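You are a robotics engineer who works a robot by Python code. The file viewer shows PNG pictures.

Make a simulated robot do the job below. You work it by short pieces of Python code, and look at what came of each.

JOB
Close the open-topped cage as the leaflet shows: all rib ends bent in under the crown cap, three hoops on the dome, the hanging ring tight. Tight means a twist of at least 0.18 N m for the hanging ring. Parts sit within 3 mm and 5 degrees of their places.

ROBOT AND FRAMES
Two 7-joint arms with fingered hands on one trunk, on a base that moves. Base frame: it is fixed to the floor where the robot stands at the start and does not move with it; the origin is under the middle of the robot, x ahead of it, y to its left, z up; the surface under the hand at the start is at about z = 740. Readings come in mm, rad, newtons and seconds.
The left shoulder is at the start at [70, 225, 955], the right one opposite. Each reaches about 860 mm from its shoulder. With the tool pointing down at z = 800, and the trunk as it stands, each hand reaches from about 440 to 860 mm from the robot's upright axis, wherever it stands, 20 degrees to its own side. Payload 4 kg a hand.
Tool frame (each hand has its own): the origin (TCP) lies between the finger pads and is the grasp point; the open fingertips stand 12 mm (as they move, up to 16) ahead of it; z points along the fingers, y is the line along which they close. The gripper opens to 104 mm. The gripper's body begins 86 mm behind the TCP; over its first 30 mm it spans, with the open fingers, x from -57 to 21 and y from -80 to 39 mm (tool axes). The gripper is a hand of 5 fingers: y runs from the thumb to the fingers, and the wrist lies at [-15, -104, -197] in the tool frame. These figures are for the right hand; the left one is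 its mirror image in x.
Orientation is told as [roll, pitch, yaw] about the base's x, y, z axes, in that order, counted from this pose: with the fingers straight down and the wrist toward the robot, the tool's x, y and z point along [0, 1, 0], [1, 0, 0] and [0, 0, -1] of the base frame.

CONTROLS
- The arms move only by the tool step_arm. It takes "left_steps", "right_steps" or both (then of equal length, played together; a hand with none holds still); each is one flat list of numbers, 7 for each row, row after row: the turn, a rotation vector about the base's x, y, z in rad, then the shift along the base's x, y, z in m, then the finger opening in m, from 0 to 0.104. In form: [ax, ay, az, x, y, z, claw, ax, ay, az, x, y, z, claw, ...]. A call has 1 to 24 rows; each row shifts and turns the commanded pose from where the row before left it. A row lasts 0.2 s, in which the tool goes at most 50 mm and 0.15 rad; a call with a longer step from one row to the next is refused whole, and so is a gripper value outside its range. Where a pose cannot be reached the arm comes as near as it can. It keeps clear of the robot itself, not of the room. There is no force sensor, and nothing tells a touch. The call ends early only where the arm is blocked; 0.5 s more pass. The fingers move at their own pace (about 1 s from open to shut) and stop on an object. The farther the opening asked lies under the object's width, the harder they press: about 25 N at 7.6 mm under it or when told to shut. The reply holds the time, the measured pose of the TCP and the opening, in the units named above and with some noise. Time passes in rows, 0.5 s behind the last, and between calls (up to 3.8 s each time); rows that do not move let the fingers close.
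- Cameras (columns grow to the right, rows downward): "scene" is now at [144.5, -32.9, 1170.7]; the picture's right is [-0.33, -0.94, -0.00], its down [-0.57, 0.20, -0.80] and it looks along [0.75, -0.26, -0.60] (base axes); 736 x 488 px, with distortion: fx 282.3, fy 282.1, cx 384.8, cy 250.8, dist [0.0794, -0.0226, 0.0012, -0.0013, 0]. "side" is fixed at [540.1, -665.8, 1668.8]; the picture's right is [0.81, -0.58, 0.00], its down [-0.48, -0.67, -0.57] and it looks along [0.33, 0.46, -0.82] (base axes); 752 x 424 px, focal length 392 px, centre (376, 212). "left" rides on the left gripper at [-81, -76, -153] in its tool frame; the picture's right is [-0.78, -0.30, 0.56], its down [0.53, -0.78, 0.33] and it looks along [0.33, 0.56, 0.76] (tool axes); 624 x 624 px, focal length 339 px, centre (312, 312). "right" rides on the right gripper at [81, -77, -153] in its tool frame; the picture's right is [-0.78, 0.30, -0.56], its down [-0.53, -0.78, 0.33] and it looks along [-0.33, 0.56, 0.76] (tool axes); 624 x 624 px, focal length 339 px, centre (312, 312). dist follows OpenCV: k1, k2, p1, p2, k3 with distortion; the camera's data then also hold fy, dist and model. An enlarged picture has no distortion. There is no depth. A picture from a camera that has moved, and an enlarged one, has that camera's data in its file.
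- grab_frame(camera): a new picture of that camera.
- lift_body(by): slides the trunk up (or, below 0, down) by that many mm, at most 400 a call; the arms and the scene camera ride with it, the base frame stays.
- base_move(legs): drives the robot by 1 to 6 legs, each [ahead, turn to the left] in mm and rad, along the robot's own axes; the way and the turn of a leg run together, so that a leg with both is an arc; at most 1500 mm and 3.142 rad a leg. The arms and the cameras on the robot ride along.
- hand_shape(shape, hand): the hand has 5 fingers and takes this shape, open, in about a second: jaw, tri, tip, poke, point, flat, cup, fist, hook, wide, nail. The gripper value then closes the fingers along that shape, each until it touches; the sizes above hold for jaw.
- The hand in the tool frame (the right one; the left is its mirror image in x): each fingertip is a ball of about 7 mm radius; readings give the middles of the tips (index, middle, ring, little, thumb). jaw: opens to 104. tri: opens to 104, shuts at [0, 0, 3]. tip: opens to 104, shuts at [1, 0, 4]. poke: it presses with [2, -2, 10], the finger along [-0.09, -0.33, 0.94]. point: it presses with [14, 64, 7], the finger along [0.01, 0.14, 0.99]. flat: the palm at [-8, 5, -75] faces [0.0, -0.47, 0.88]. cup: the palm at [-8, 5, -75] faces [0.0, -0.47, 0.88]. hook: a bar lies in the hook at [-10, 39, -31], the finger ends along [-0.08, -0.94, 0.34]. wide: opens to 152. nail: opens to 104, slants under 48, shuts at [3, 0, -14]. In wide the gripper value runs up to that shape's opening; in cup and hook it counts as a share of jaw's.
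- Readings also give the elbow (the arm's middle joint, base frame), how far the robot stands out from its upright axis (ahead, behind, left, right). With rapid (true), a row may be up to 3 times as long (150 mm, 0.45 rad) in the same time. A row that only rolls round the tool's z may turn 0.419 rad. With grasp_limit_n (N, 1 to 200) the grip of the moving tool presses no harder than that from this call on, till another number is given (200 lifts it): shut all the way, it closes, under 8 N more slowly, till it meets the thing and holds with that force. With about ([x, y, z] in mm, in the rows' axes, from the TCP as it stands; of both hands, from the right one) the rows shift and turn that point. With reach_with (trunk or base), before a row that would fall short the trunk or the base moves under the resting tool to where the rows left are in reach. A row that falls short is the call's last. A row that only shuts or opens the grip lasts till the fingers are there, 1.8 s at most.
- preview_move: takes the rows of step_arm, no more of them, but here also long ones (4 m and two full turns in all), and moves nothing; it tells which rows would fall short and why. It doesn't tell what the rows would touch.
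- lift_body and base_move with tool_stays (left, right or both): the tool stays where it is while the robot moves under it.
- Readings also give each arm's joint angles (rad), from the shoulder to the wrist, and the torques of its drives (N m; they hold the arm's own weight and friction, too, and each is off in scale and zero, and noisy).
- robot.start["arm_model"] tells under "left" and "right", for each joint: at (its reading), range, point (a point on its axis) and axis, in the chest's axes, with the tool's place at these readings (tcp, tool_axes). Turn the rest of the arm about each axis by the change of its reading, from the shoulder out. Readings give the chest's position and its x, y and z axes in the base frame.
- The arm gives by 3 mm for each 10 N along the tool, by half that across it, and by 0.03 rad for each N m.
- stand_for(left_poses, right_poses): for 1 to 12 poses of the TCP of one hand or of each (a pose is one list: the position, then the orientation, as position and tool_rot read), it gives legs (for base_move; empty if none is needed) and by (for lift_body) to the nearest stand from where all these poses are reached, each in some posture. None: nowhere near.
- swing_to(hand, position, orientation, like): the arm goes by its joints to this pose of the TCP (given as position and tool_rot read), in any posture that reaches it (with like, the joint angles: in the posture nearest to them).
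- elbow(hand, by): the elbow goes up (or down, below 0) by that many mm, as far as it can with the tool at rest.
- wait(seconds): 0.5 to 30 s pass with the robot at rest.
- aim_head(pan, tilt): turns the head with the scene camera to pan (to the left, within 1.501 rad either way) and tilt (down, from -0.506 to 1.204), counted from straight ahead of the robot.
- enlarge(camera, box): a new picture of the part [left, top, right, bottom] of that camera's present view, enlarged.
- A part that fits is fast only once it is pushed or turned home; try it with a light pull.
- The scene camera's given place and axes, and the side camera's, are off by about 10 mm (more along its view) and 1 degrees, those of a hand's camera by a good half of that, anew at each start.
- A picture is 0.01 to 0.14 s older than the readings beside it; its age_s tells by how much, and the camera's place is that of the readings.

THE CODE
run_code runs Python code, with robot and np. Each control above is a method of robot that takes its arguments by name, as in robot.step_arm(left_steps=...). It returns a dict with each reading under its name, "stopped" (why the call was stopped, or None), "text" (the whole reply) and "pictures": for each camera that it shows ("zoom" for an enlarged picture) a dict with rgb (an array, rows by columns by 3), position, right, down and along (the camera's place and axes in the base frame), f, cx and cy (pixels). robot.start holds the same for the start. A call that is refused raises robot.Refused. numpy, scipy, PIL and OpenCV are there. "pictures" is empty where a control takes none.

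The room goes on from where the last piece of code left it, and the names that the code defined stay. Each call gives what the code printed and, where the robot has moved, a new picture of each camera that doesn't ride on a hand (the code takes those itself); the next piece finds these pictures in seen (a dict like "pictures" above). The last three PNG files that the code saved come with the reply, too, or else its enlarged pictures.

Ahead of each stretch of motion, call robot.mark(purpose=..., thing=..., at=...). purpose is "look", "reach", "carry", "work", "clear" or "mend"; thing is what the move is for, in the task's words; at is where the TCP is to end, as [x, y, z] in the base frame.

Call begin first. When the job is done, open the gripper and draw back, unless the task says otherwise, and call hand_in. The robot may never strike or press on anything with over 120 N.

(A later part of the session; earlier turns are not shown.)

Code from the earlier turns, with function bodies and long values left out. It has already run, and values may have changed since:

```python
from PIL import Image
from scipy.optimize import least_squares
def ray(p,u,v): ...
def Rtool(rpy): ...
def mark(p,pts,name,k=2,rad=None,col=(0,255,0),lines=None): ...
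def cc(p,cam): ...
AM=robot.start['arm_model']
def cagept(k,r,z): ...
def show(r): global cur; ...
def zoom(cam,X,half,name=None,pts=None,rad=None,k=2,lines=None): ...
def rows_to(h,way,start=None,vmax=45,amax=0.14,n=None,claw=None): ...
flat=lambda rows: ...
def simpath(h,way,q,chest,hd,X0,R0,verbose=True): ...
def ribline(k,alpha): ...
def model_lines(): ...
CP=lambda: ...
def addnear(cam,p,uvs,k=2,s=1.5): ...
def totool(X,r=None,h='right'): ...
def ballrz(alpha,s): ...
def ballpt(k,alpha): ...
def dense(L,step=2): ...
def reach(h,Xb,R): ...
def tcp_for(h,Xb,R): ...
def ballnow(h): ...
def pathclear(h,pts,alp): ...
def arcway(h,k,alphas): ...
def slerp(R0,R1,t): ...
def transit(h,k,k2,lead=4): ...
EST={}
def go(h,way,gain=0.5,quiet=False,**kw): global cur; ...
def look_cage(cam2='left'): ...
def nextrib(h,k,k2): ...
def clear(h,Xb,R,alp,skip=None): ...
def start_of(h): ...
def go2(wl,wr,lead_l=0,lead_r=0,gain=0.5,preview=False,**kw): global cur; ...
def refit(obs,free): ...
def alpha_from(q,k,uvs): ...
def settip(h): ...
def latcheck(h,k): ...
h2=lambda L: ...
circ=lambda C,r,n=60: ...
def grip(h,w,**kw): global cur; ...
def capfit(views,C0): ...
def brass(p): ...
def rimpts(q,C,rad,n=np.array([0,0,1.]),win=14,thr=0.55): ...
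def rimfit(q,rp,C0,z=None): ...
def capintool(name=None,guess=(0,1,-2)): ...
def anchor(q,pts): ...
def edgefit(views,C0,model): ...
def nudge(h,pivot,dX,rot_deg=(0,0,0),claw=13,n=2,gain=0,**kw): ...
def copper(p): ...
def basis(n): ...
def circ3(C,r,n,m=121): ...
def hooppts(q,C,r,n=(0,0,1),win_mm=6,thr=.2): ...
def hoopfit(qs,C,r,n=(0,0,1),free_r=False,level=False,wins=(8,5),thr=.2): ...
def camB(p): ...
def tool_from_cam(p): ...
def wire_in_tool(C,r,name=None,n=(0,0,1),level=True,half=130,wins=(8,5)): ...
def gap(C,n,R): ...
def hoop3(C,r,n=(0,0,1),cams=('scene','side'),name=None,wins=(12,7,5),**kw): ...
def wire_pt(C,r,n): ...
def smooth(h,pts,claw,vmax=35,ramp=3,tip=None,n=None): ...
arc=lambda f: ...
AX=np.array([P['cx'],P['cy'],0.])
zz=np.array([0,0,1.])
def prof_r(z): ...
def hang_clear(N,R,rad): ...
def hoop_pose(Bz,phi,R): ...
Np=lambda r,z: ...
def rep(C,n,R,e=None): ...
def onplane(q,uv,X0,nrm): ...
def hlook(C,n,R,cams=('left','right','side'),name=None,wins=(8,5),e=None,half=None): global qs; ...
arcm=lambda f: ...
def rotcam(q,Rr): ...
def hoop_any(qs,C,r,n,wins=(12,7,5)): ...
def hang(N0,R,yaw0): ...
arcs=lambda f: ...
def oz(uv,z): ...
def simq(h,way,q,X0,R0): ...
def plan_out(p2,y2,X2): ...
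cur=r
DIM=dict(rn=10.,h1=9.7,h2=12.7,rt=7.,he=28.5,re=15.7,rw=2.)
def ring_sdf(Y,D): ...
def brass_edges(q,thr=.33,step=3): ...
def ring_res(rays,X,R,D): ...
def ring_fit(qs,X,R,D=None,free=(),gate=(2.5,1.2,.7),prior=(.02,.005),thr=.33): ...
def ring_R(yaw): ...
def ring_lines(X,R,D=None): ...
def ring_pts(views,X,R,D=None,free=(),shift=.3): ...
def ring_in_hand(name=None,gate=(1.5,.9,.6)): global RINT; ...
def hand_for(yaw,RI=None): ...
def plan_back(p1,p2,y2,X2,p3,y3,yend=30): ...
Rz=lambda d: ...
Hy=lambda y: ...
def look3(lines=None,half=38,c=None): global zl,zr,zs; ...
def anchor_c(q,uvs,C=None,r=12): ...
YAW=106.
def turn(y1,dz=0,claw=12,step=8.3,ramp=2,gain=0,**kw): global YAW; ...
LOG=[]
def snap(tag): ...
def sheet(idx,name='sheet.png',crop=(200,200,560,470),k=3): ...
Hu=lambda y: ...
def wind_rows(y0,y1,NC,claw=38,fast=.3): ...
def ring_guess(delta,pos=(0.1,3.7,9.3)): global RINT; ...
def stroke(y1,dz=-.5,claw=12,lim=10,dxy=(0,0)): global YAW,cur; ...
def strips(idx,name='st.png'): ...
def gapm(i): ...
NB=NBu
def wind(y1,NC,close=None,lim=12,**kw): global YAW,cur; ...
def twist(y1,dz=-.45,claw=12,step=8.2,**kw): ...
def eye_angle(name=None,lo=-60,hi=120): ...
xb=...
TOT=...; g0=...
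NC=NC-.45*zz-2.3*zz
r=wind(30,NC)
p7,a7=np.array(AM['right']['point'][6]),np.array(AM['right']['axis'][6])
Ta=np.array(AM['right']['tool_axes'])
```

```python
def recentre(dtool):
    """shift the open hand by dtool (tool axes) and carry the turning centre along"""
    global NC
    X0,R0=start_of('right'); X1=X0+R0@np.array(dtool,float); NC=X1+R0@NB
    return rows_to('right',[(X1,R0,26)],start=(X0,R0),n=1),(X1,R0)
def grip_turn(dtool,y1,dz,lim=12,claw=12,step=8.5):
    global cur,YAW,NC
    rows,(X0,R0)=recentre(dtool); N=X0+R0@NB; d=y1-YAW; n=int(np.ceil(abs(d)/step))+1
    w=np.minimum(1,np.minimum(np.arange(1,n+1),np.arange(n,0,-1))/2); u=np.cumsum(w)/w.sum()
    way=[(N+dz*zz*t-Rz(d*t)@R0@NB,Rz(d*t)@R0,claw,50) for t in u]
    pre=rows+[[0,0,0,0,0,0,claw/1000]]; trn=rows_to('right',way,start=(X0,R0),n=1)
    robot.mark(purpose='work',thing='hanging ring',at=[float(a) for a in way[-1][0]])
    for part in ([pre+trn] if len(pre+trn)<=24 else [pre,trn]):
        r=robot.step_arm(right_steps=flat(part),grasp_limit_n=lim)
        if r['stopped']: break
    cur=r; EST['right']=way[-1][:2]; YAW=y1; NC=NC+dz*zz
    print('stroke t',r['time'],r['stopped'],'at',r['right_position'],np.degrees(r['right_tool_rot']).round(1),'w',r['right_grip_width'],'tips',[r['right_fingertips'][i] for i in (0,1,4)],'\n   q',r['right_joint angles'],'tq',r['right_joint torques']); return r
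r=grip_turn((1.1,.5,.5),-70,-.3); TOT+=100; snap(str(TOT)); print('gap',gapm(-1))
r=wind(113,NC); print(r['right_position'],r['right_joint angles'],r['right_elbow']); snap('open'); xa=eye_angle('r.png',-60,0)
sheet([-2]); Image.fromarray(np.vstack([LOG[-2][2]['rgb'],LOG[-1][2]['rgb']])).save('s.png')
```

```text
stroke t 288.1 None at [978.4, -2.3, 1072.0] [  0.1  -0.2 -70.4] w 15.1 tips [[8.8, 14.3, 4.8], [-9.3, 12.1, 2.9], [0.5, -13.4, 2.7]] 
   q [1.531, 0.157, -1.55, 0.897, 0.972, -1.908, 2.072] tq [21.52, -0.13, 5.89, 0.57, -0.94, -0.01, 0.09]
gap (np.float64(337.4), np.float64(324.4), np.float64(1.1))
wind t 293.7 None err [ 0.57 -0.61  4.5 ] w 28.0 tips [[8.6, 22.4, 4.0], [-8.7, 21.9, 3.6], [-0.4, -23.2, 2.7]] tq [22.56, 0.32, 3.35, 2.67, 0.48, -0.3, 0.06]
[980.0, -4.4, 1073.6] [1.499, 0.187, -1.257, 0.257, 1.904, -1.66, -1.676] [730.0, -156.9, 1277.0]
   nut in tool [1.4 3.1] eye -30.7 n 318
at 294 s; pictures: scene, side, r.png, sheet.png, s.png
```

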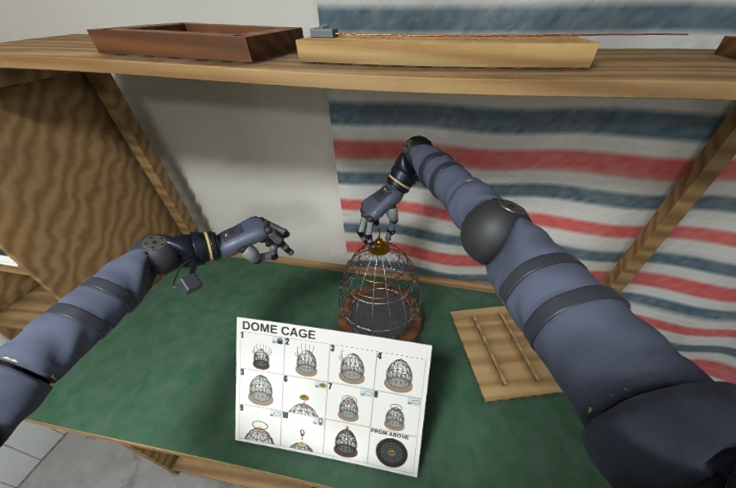

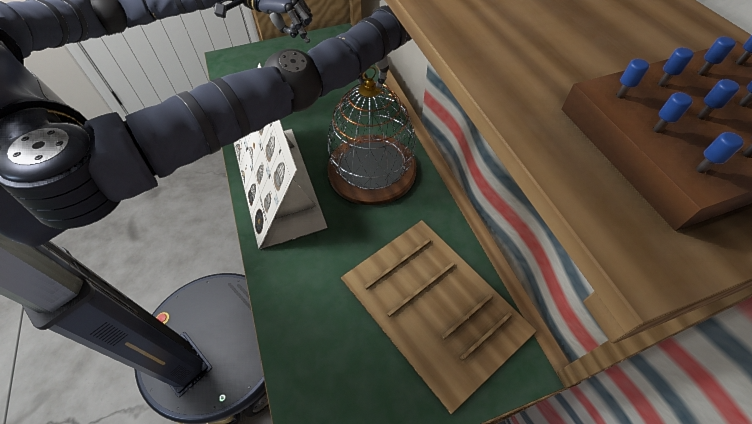

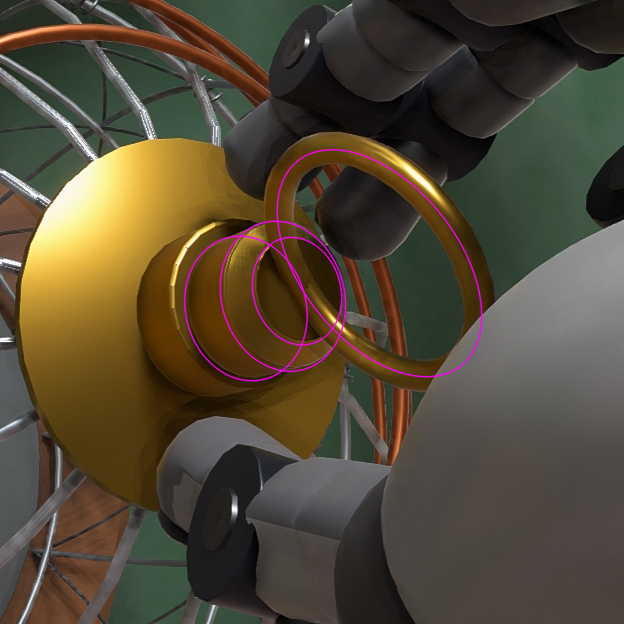

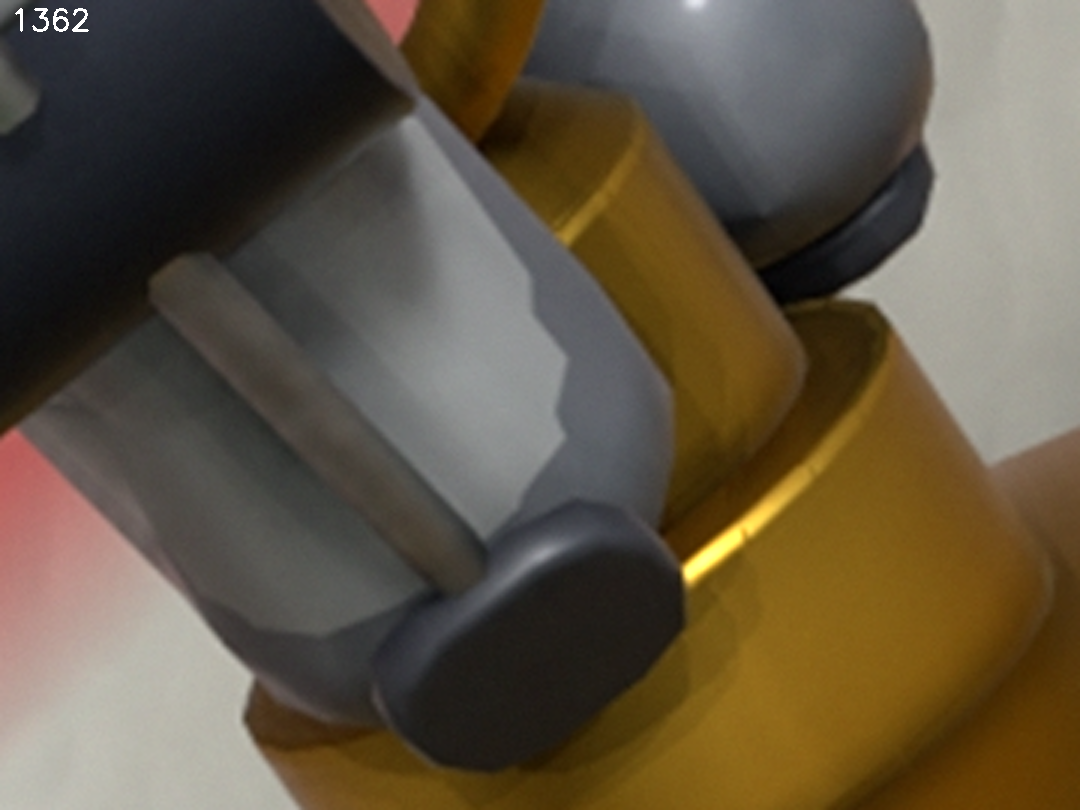

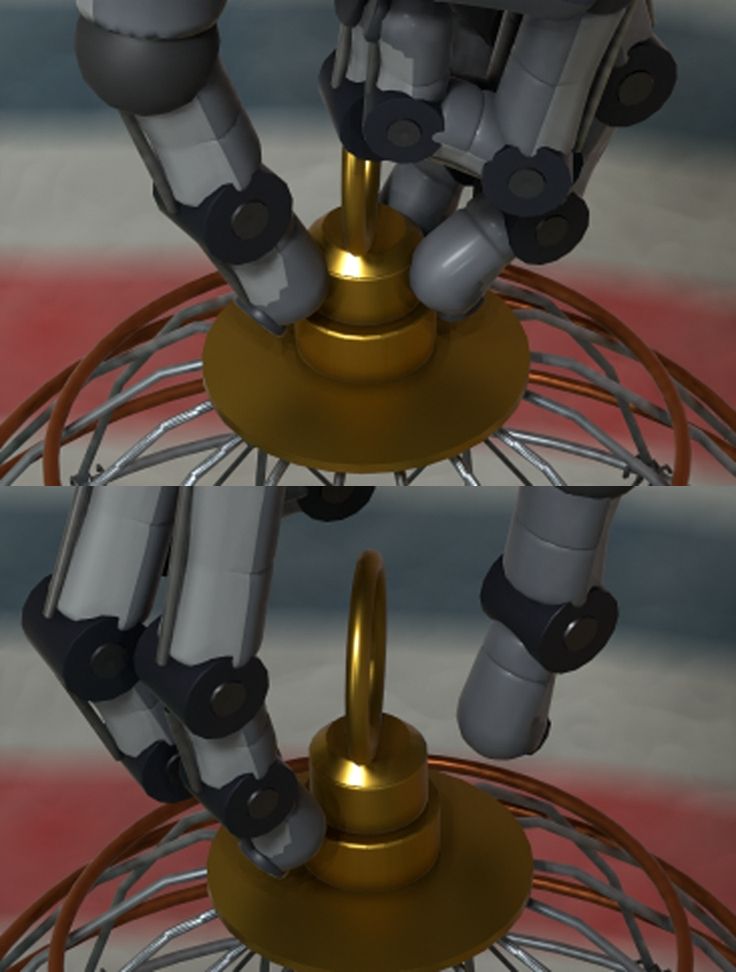

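```python
r=grip_turn((.4,.6,.6),25,-.25); TOT+=88; snap(str(TOT)); print('gap',gapm(-1))
xb=eye_angle('r.png',-60,70); sheet([-1]); Image.fromarray(LOG[-1][2]['rgb']).save('s.png')
```

```text
stroke t 298.0 None at [978.3, -3.0, 1071.9] [-0.1 -0.3 24.8] w 15.2 tips [[8.5, 13.7, 3.3], [-8.5, 14.3, 3.1], [-0.3, -14.0, 2.4]] 
   q [1.545, 0.668, -1.588, 1.47, 1.155, -1.002, 0.691] tq [17.49, -0.48, 7.95, 1.57, -0.19, 0.4, 0.13]
gap (np.float64(342.3), np.float64(329.1), np.float64(1.15))
   nut in tool [0.8 2. ] eye -24.2 n 275
at 298 s; pictures: scene, side, r.png, sheet.png, s.png
```

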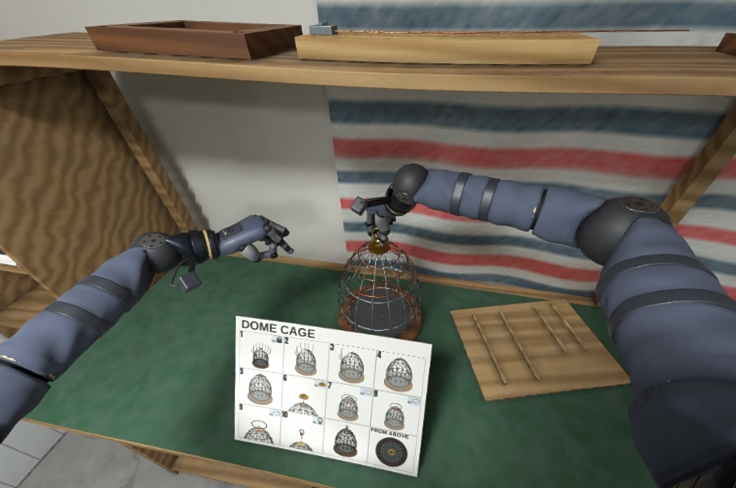

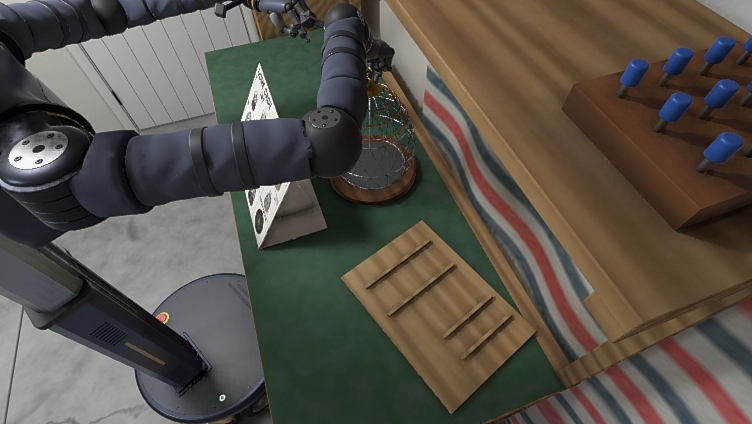

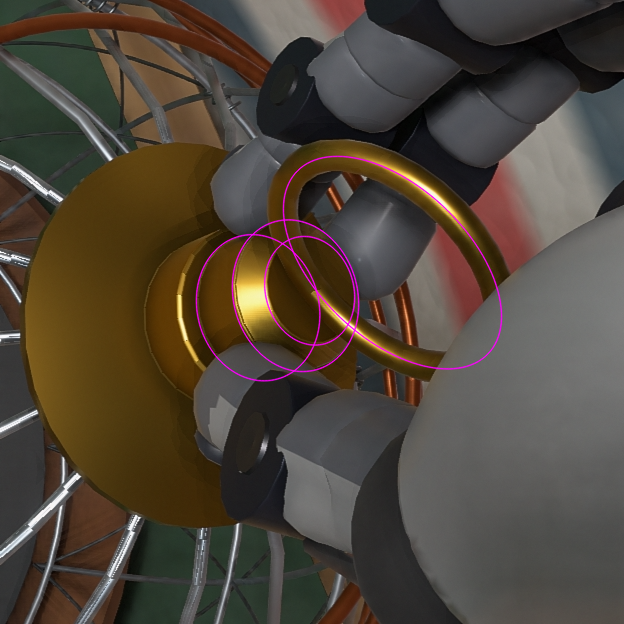

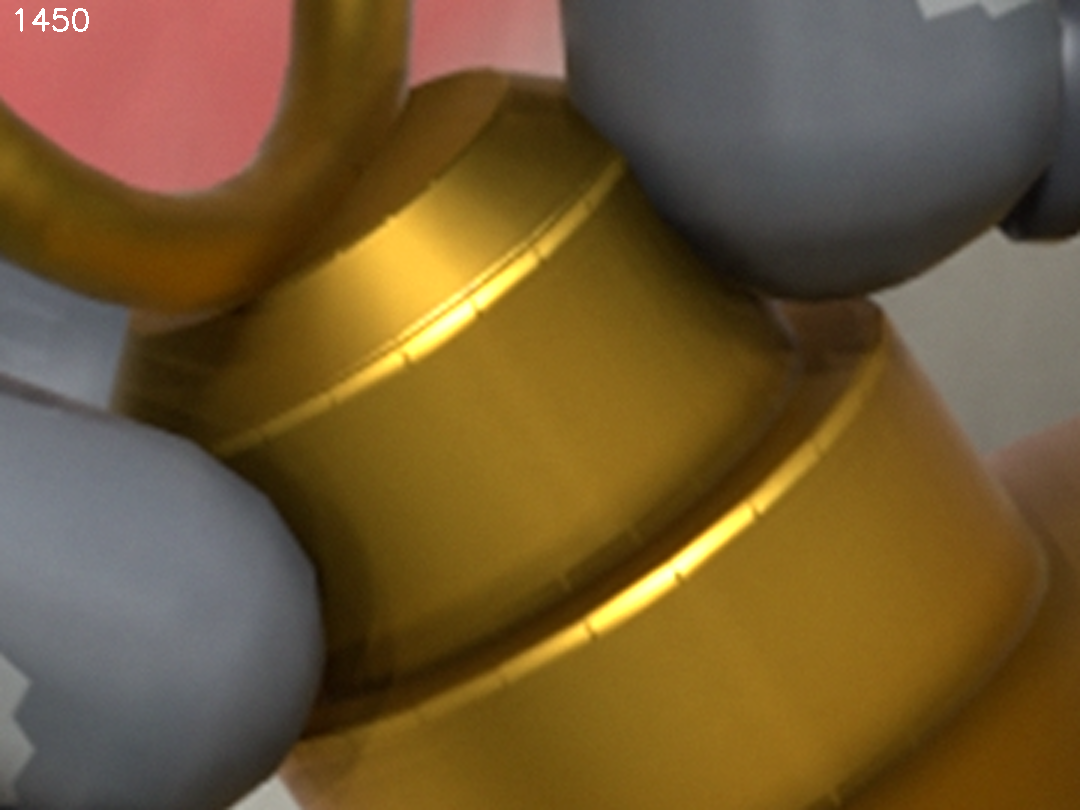

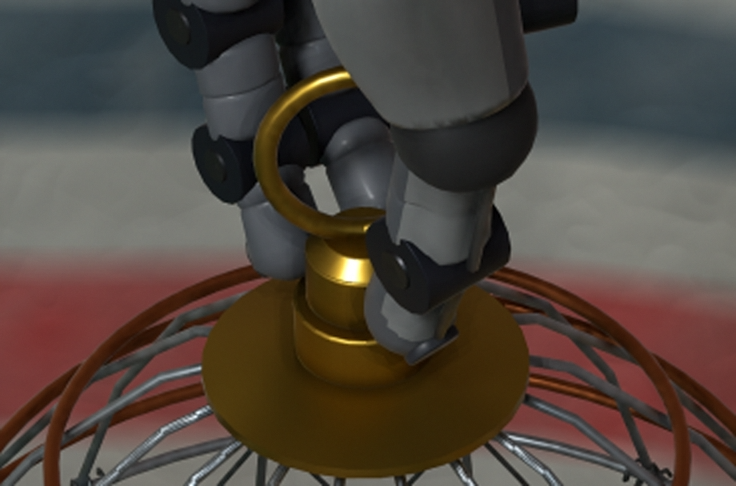

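```python
r=twist(-22,dz=-.15); TOT+=47; snap(str(TOT)); NC=NC-.15*zz
xb=eye_angle('r.png',-60,70); sheet([-1]); Image.fromarray(LOG[-1][2]['rgb']).save('s.png')
```

```text
right t 299.9 stop None rows 7 at [ 978.3   -0.3 1072. ] [  0.   -0.2 -22.3] err [ 2.18 -0.22  3.9 ] [-0.09 -0.21 -0.29] w 15.8 elb [ 726. -244. 1285.]
  tips [[8.0, 13.2, 4.1], [-9.4, 15.8, 3.2]] [0.5, -13.2, 1.9] q [1.559, 0.461, -1.609, 1.393, 0.916, -1.503, 1.557] tq [18.6, 0.05, 7.1, 0.88, -0.54, -0.61, -0.01]
   nut in tool [-1.3  2.7] eye -13.7 n 253
at 300 s; pictures: scene, side, r.png, sheet.png, s.png
```

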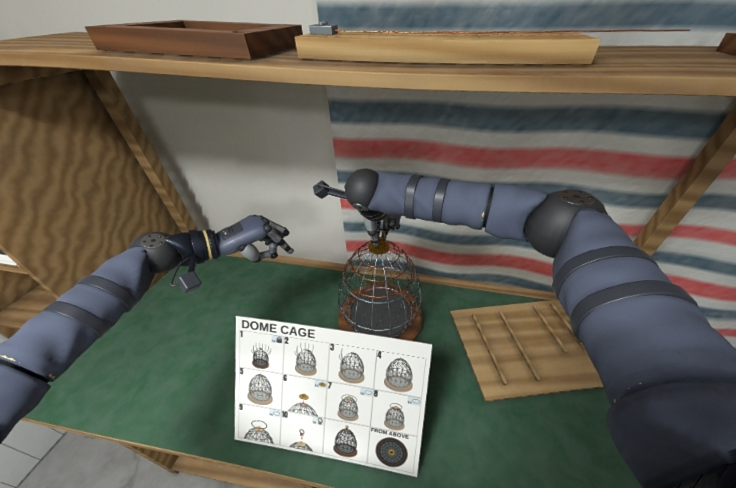

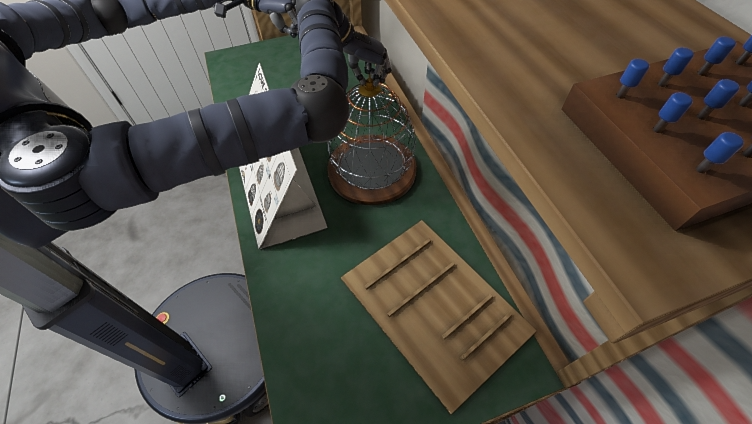

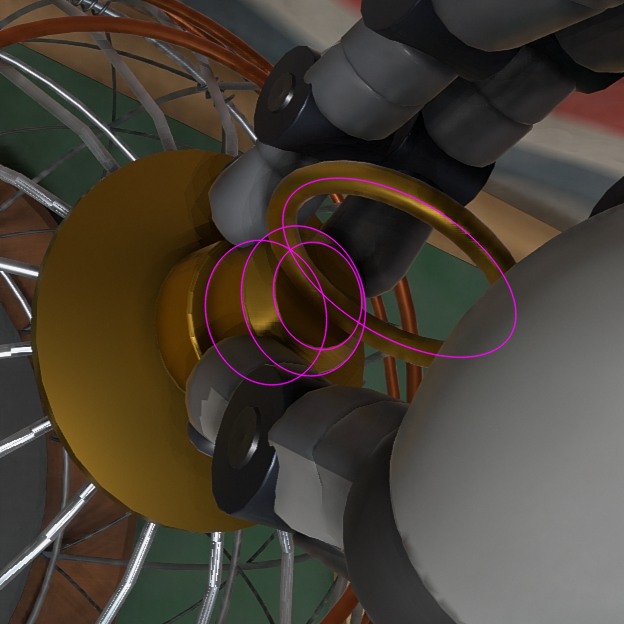

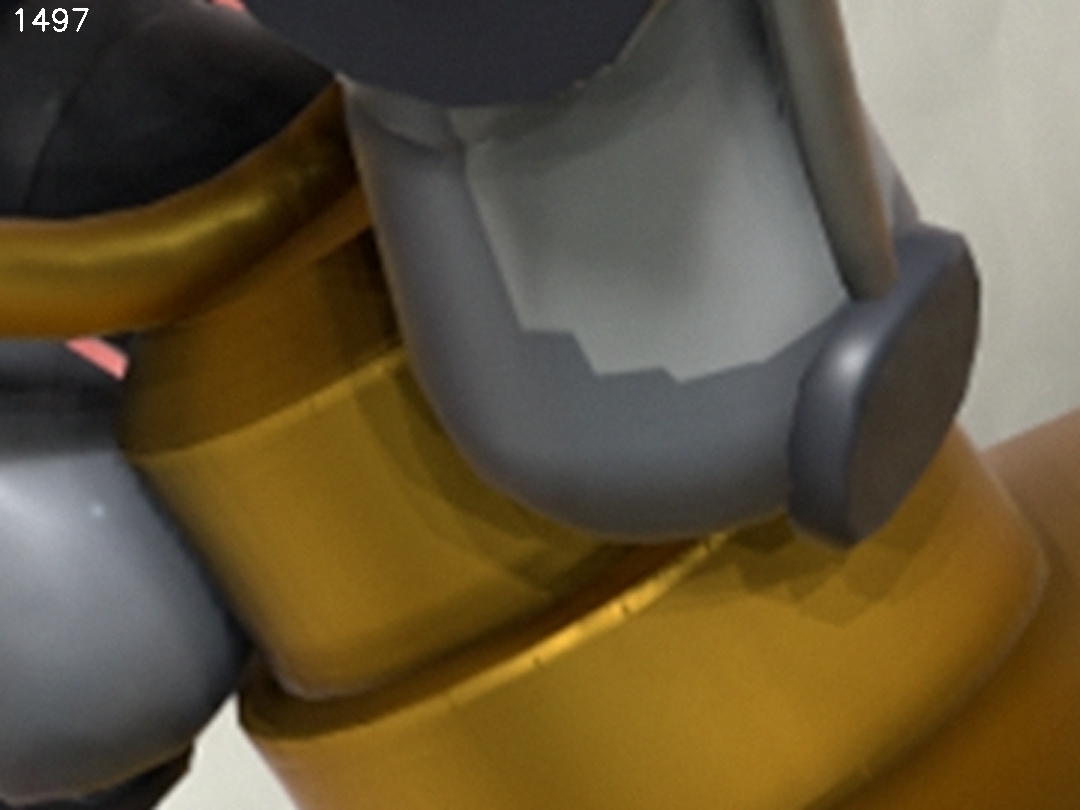

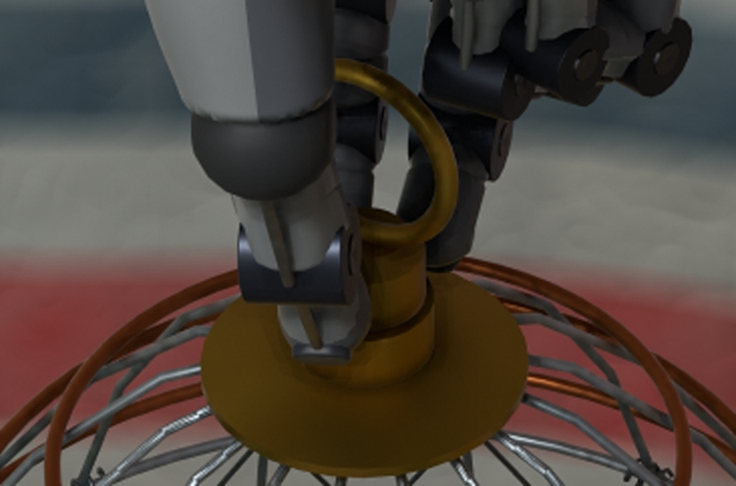

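```python
robot.mark(purpose='work',thing='hanging ring',at=[float(a) for a in start_of('right')[0]])
r=robot.step_arm(right_steps=[0,0,0,0,0,0,.009],grasp_limit_n=22); cur=r; print(r['right_grip_width'],r['right_fingertips'],r['right_joint torques'])
xa=eye_angle('r0.png',-40,30)
r=twist(-46,dz=0,claw=9,step=6); TOT+=24; snap(str(TOT))
xb=eye_angle('r.png',-40,50); sheet([-1]); Image.fromarray(np.vstack([LOG[-2][2]['rgb'],LOG[-1][2]['rgb']])).save('s.png')
```

```text
13.8 [[8.5, 11.8, 2.7], [-9.4, 15.8, 3.2], [-24.8, -3.3, -64.7], [-37.6, -6.4, -69.3], [0.5, -13.2, 1.9]] [18.75, 0.02, 7.54, 0.72, -0.33, -0.59, -0.05]
   nut in tool [-1.7  3.1] eye -11.6 n 218
right t 301.9 stop None rows 5 at [ 979.2   -0.3 1071.9] [ -0.1  -0.4 -46.3] err [ 2.46 -0.95  3.8 ] [-0.37 -0.2  -0.3 ] w 13.3 elb [ 732. -199. 1282.]
  tips [[9.1, 12.1, 4.5], [-8.5, 14.5, 3.9]] [0.1, -13.2, 2.2] q [1.555, 0.316, -1.606, 1.196, 0.948, -1.726, 1.848] tq [19.52, 0.63, 7.28, 0.8, -0.4, -0.77, -0.02]
   nut in tool [-1.5  2.9] eye -7.4 n 259
at 302 s; pictures: scene, side, r.png, sheet.png, s.png
```

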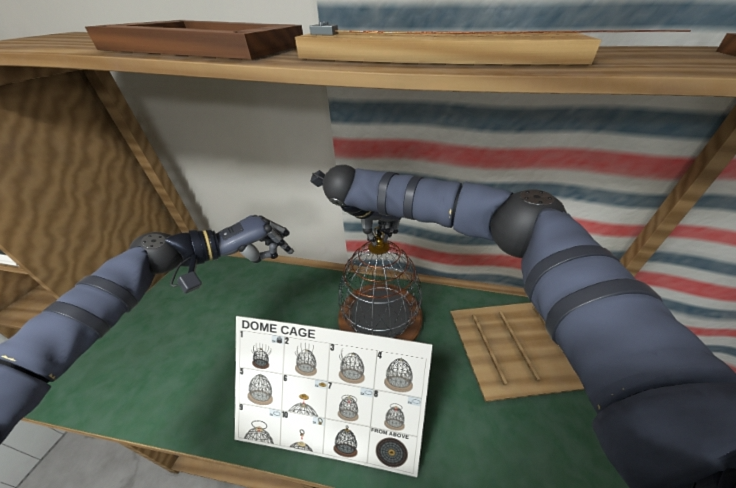

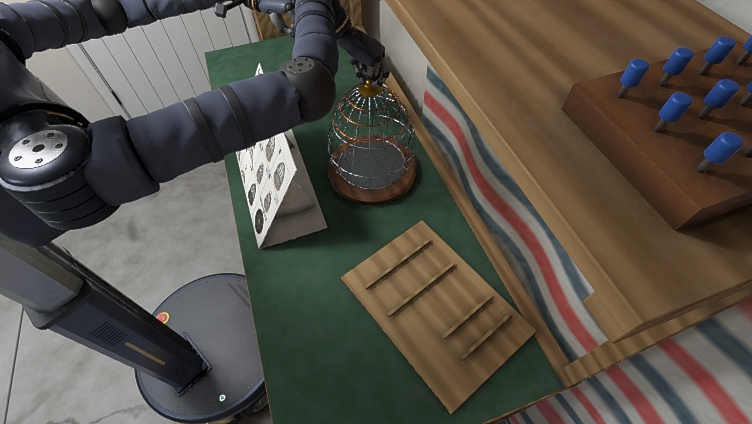

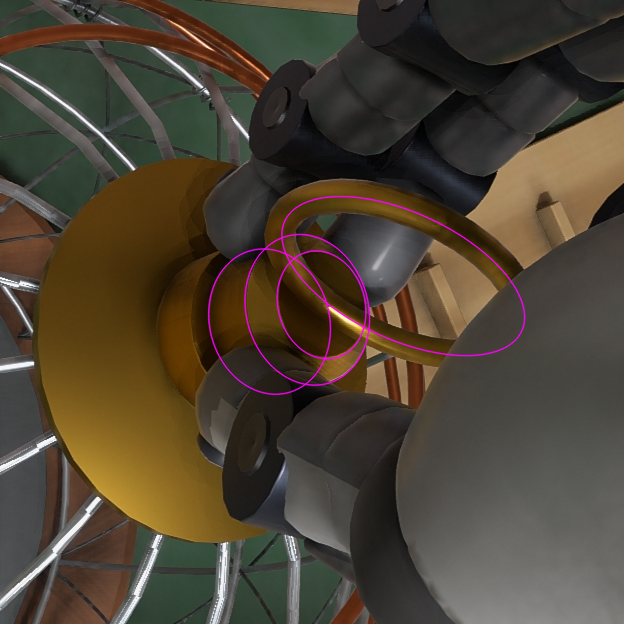

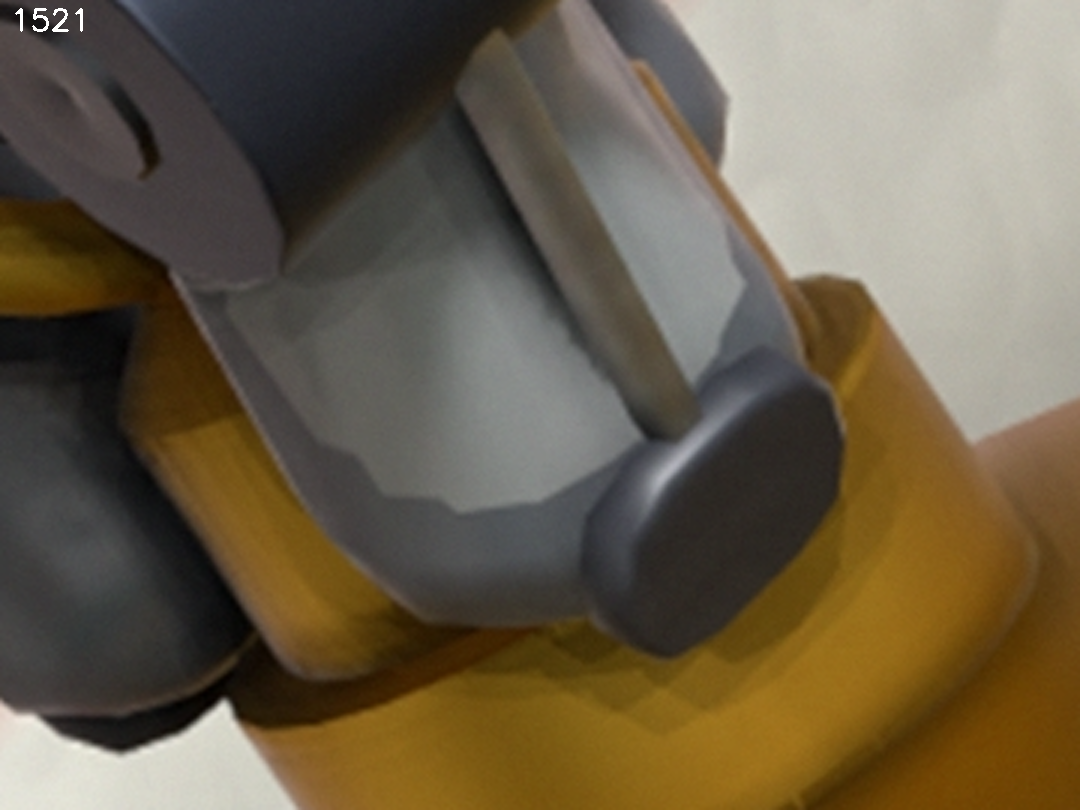

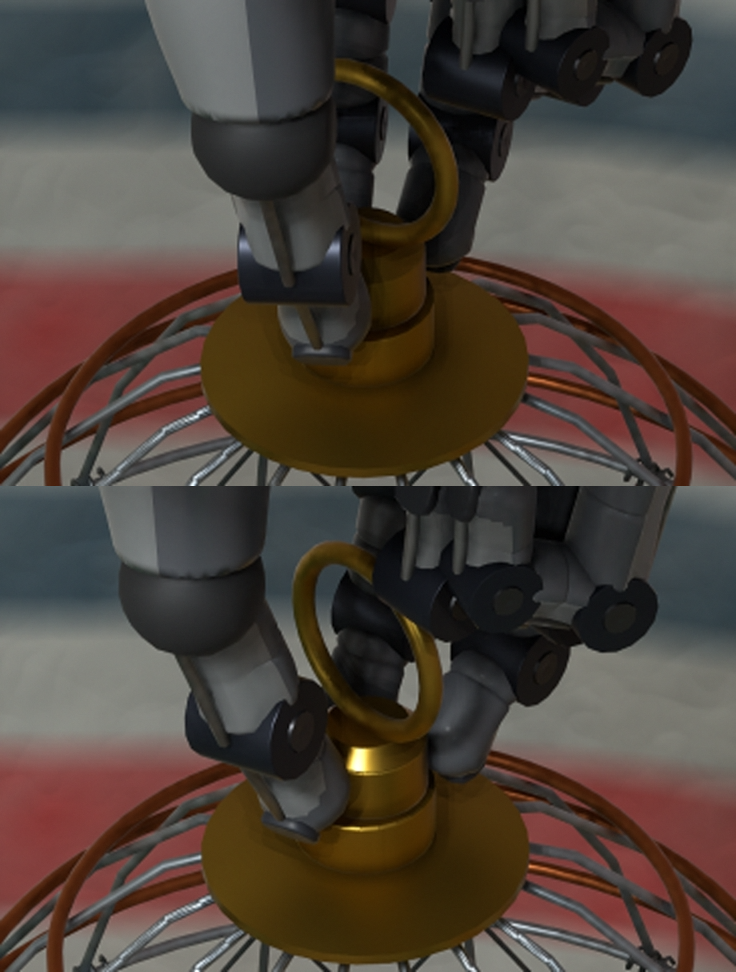

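```python
def twist2(y1,dtool=(0,0,0),claw=9,step=6,**kw):
    global YAW,NC
    X0,R0=start_of('right'); N=X0+R0@NB; d=y1-YAW; n=int(np.ceil(abs(d)/step))+1; D=R0@np.array(dtool,float)
    w=np.minimum(1,np.minimum(np.arange(1,n+1),np.arange(n,0,-1))/2); u=np.cumsum(w)/w.sum()
    way=[(N+D*t-Rz(d*t)@R0@NB,Rz(d*t)@R0,claw,50) for t in u]
    robot.mark(purpose='work',thing='hanging ring',at=[float(a) for a in way[-1][0]])
    r=go('right',way,gain=0,**kw); YAW=y1; NC=N+D; print('  tips',r['right_fingertips'][:2],r['right_fingertips'][4],'tq',r['right_joint torques']); return r
r=twist2(-70,(-1.4,0,-.3)); TOT+=24; snap(str(TOT))
xb=eye_angle('r.png',-40,50); sheet([-1]); Image.fromarray(np.vstack([LOG[-2][2]['rgb'],LOG[-1][2]['rgb']])).save('s.png')
```

```text
right t 303.3 stop None rows 5 at [ 978.9   -0.8 1070.7] [  0.1  -0.3 -70.4] err [ 2.3 -0.9  2.3] [-0.25 -0.15 -0.42] w 13.8 elb [ 730. -146. 1273.]
  tips [[9.1, 12.1, 4.5], [-8.5, 14.5, 3.9]] [-0.2, -11.8, 2.1] tq [19.48, 0.34, 5.12, 0.63, -0.38, -1.46, -0.05]
   nut in tool [-1.   3.4] eye -2.1 n 280
at 303 s; pictures: scene, side, r.png, sheet.png, s.png
```

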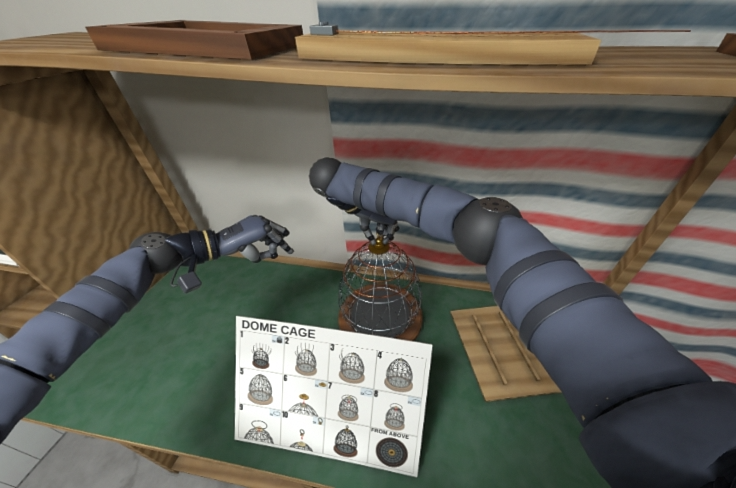

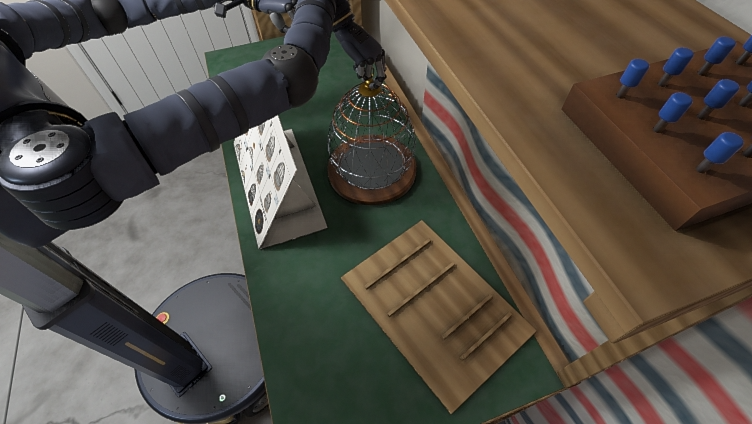

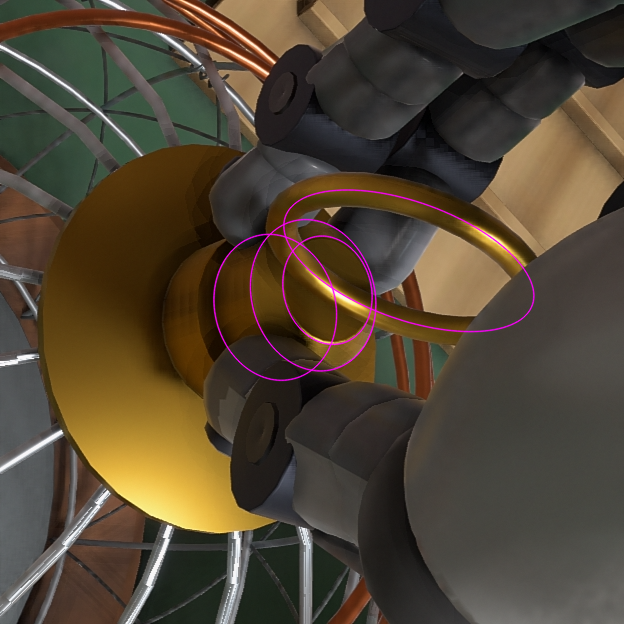

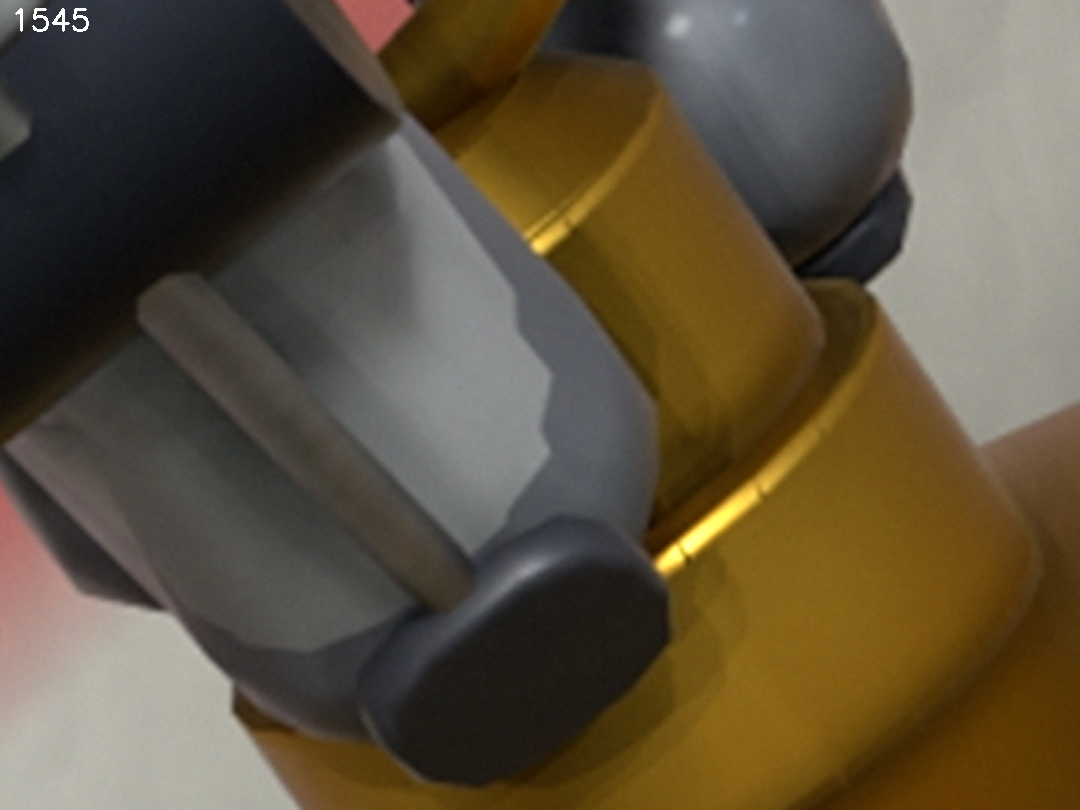

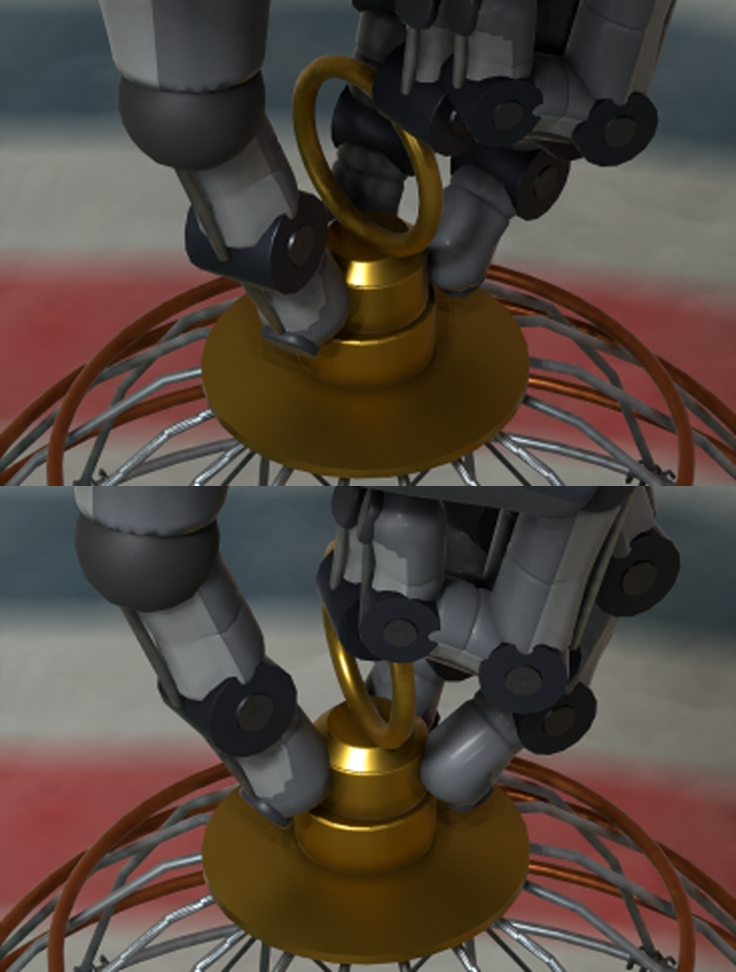

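```python
NC=NC+.8*zz; r=wind(110,NC); print(r['right_position'],r['right_joint angles']); snap('open'); print(gapm(-1))
xa=eye_angle('r.png',-40,40)
zs=zoom('scene',AX+1075*zz,30,'s.png',k=2); zd=zoom('side',AX+1070*zz,36,'d.png',k=2)
```

```text
wind t 308.1 None err [ 2.4  -0.71  4.6 ] w 28.7 tips [[8.9, 20.8, 3.1], [-8.7, 21.9, 3.8], [0.0, -21.3, 3.5]] tq [21.41, 1.21, 4.21, 2.85, 0.46, -0.1, 0.07]
[980.1, -5.1, 1073.8] [1.477, 0.269, -1.274, 0.429, 1.936, -1.595, -1.55]
(np.float64(356.4), np.float64(347.0), np.float64(0.35))
   nut in tool [0.3 1.9] eye -1.3 n 325
at 308 s; pictures: scene, side, r.png, s.png, d.png
```

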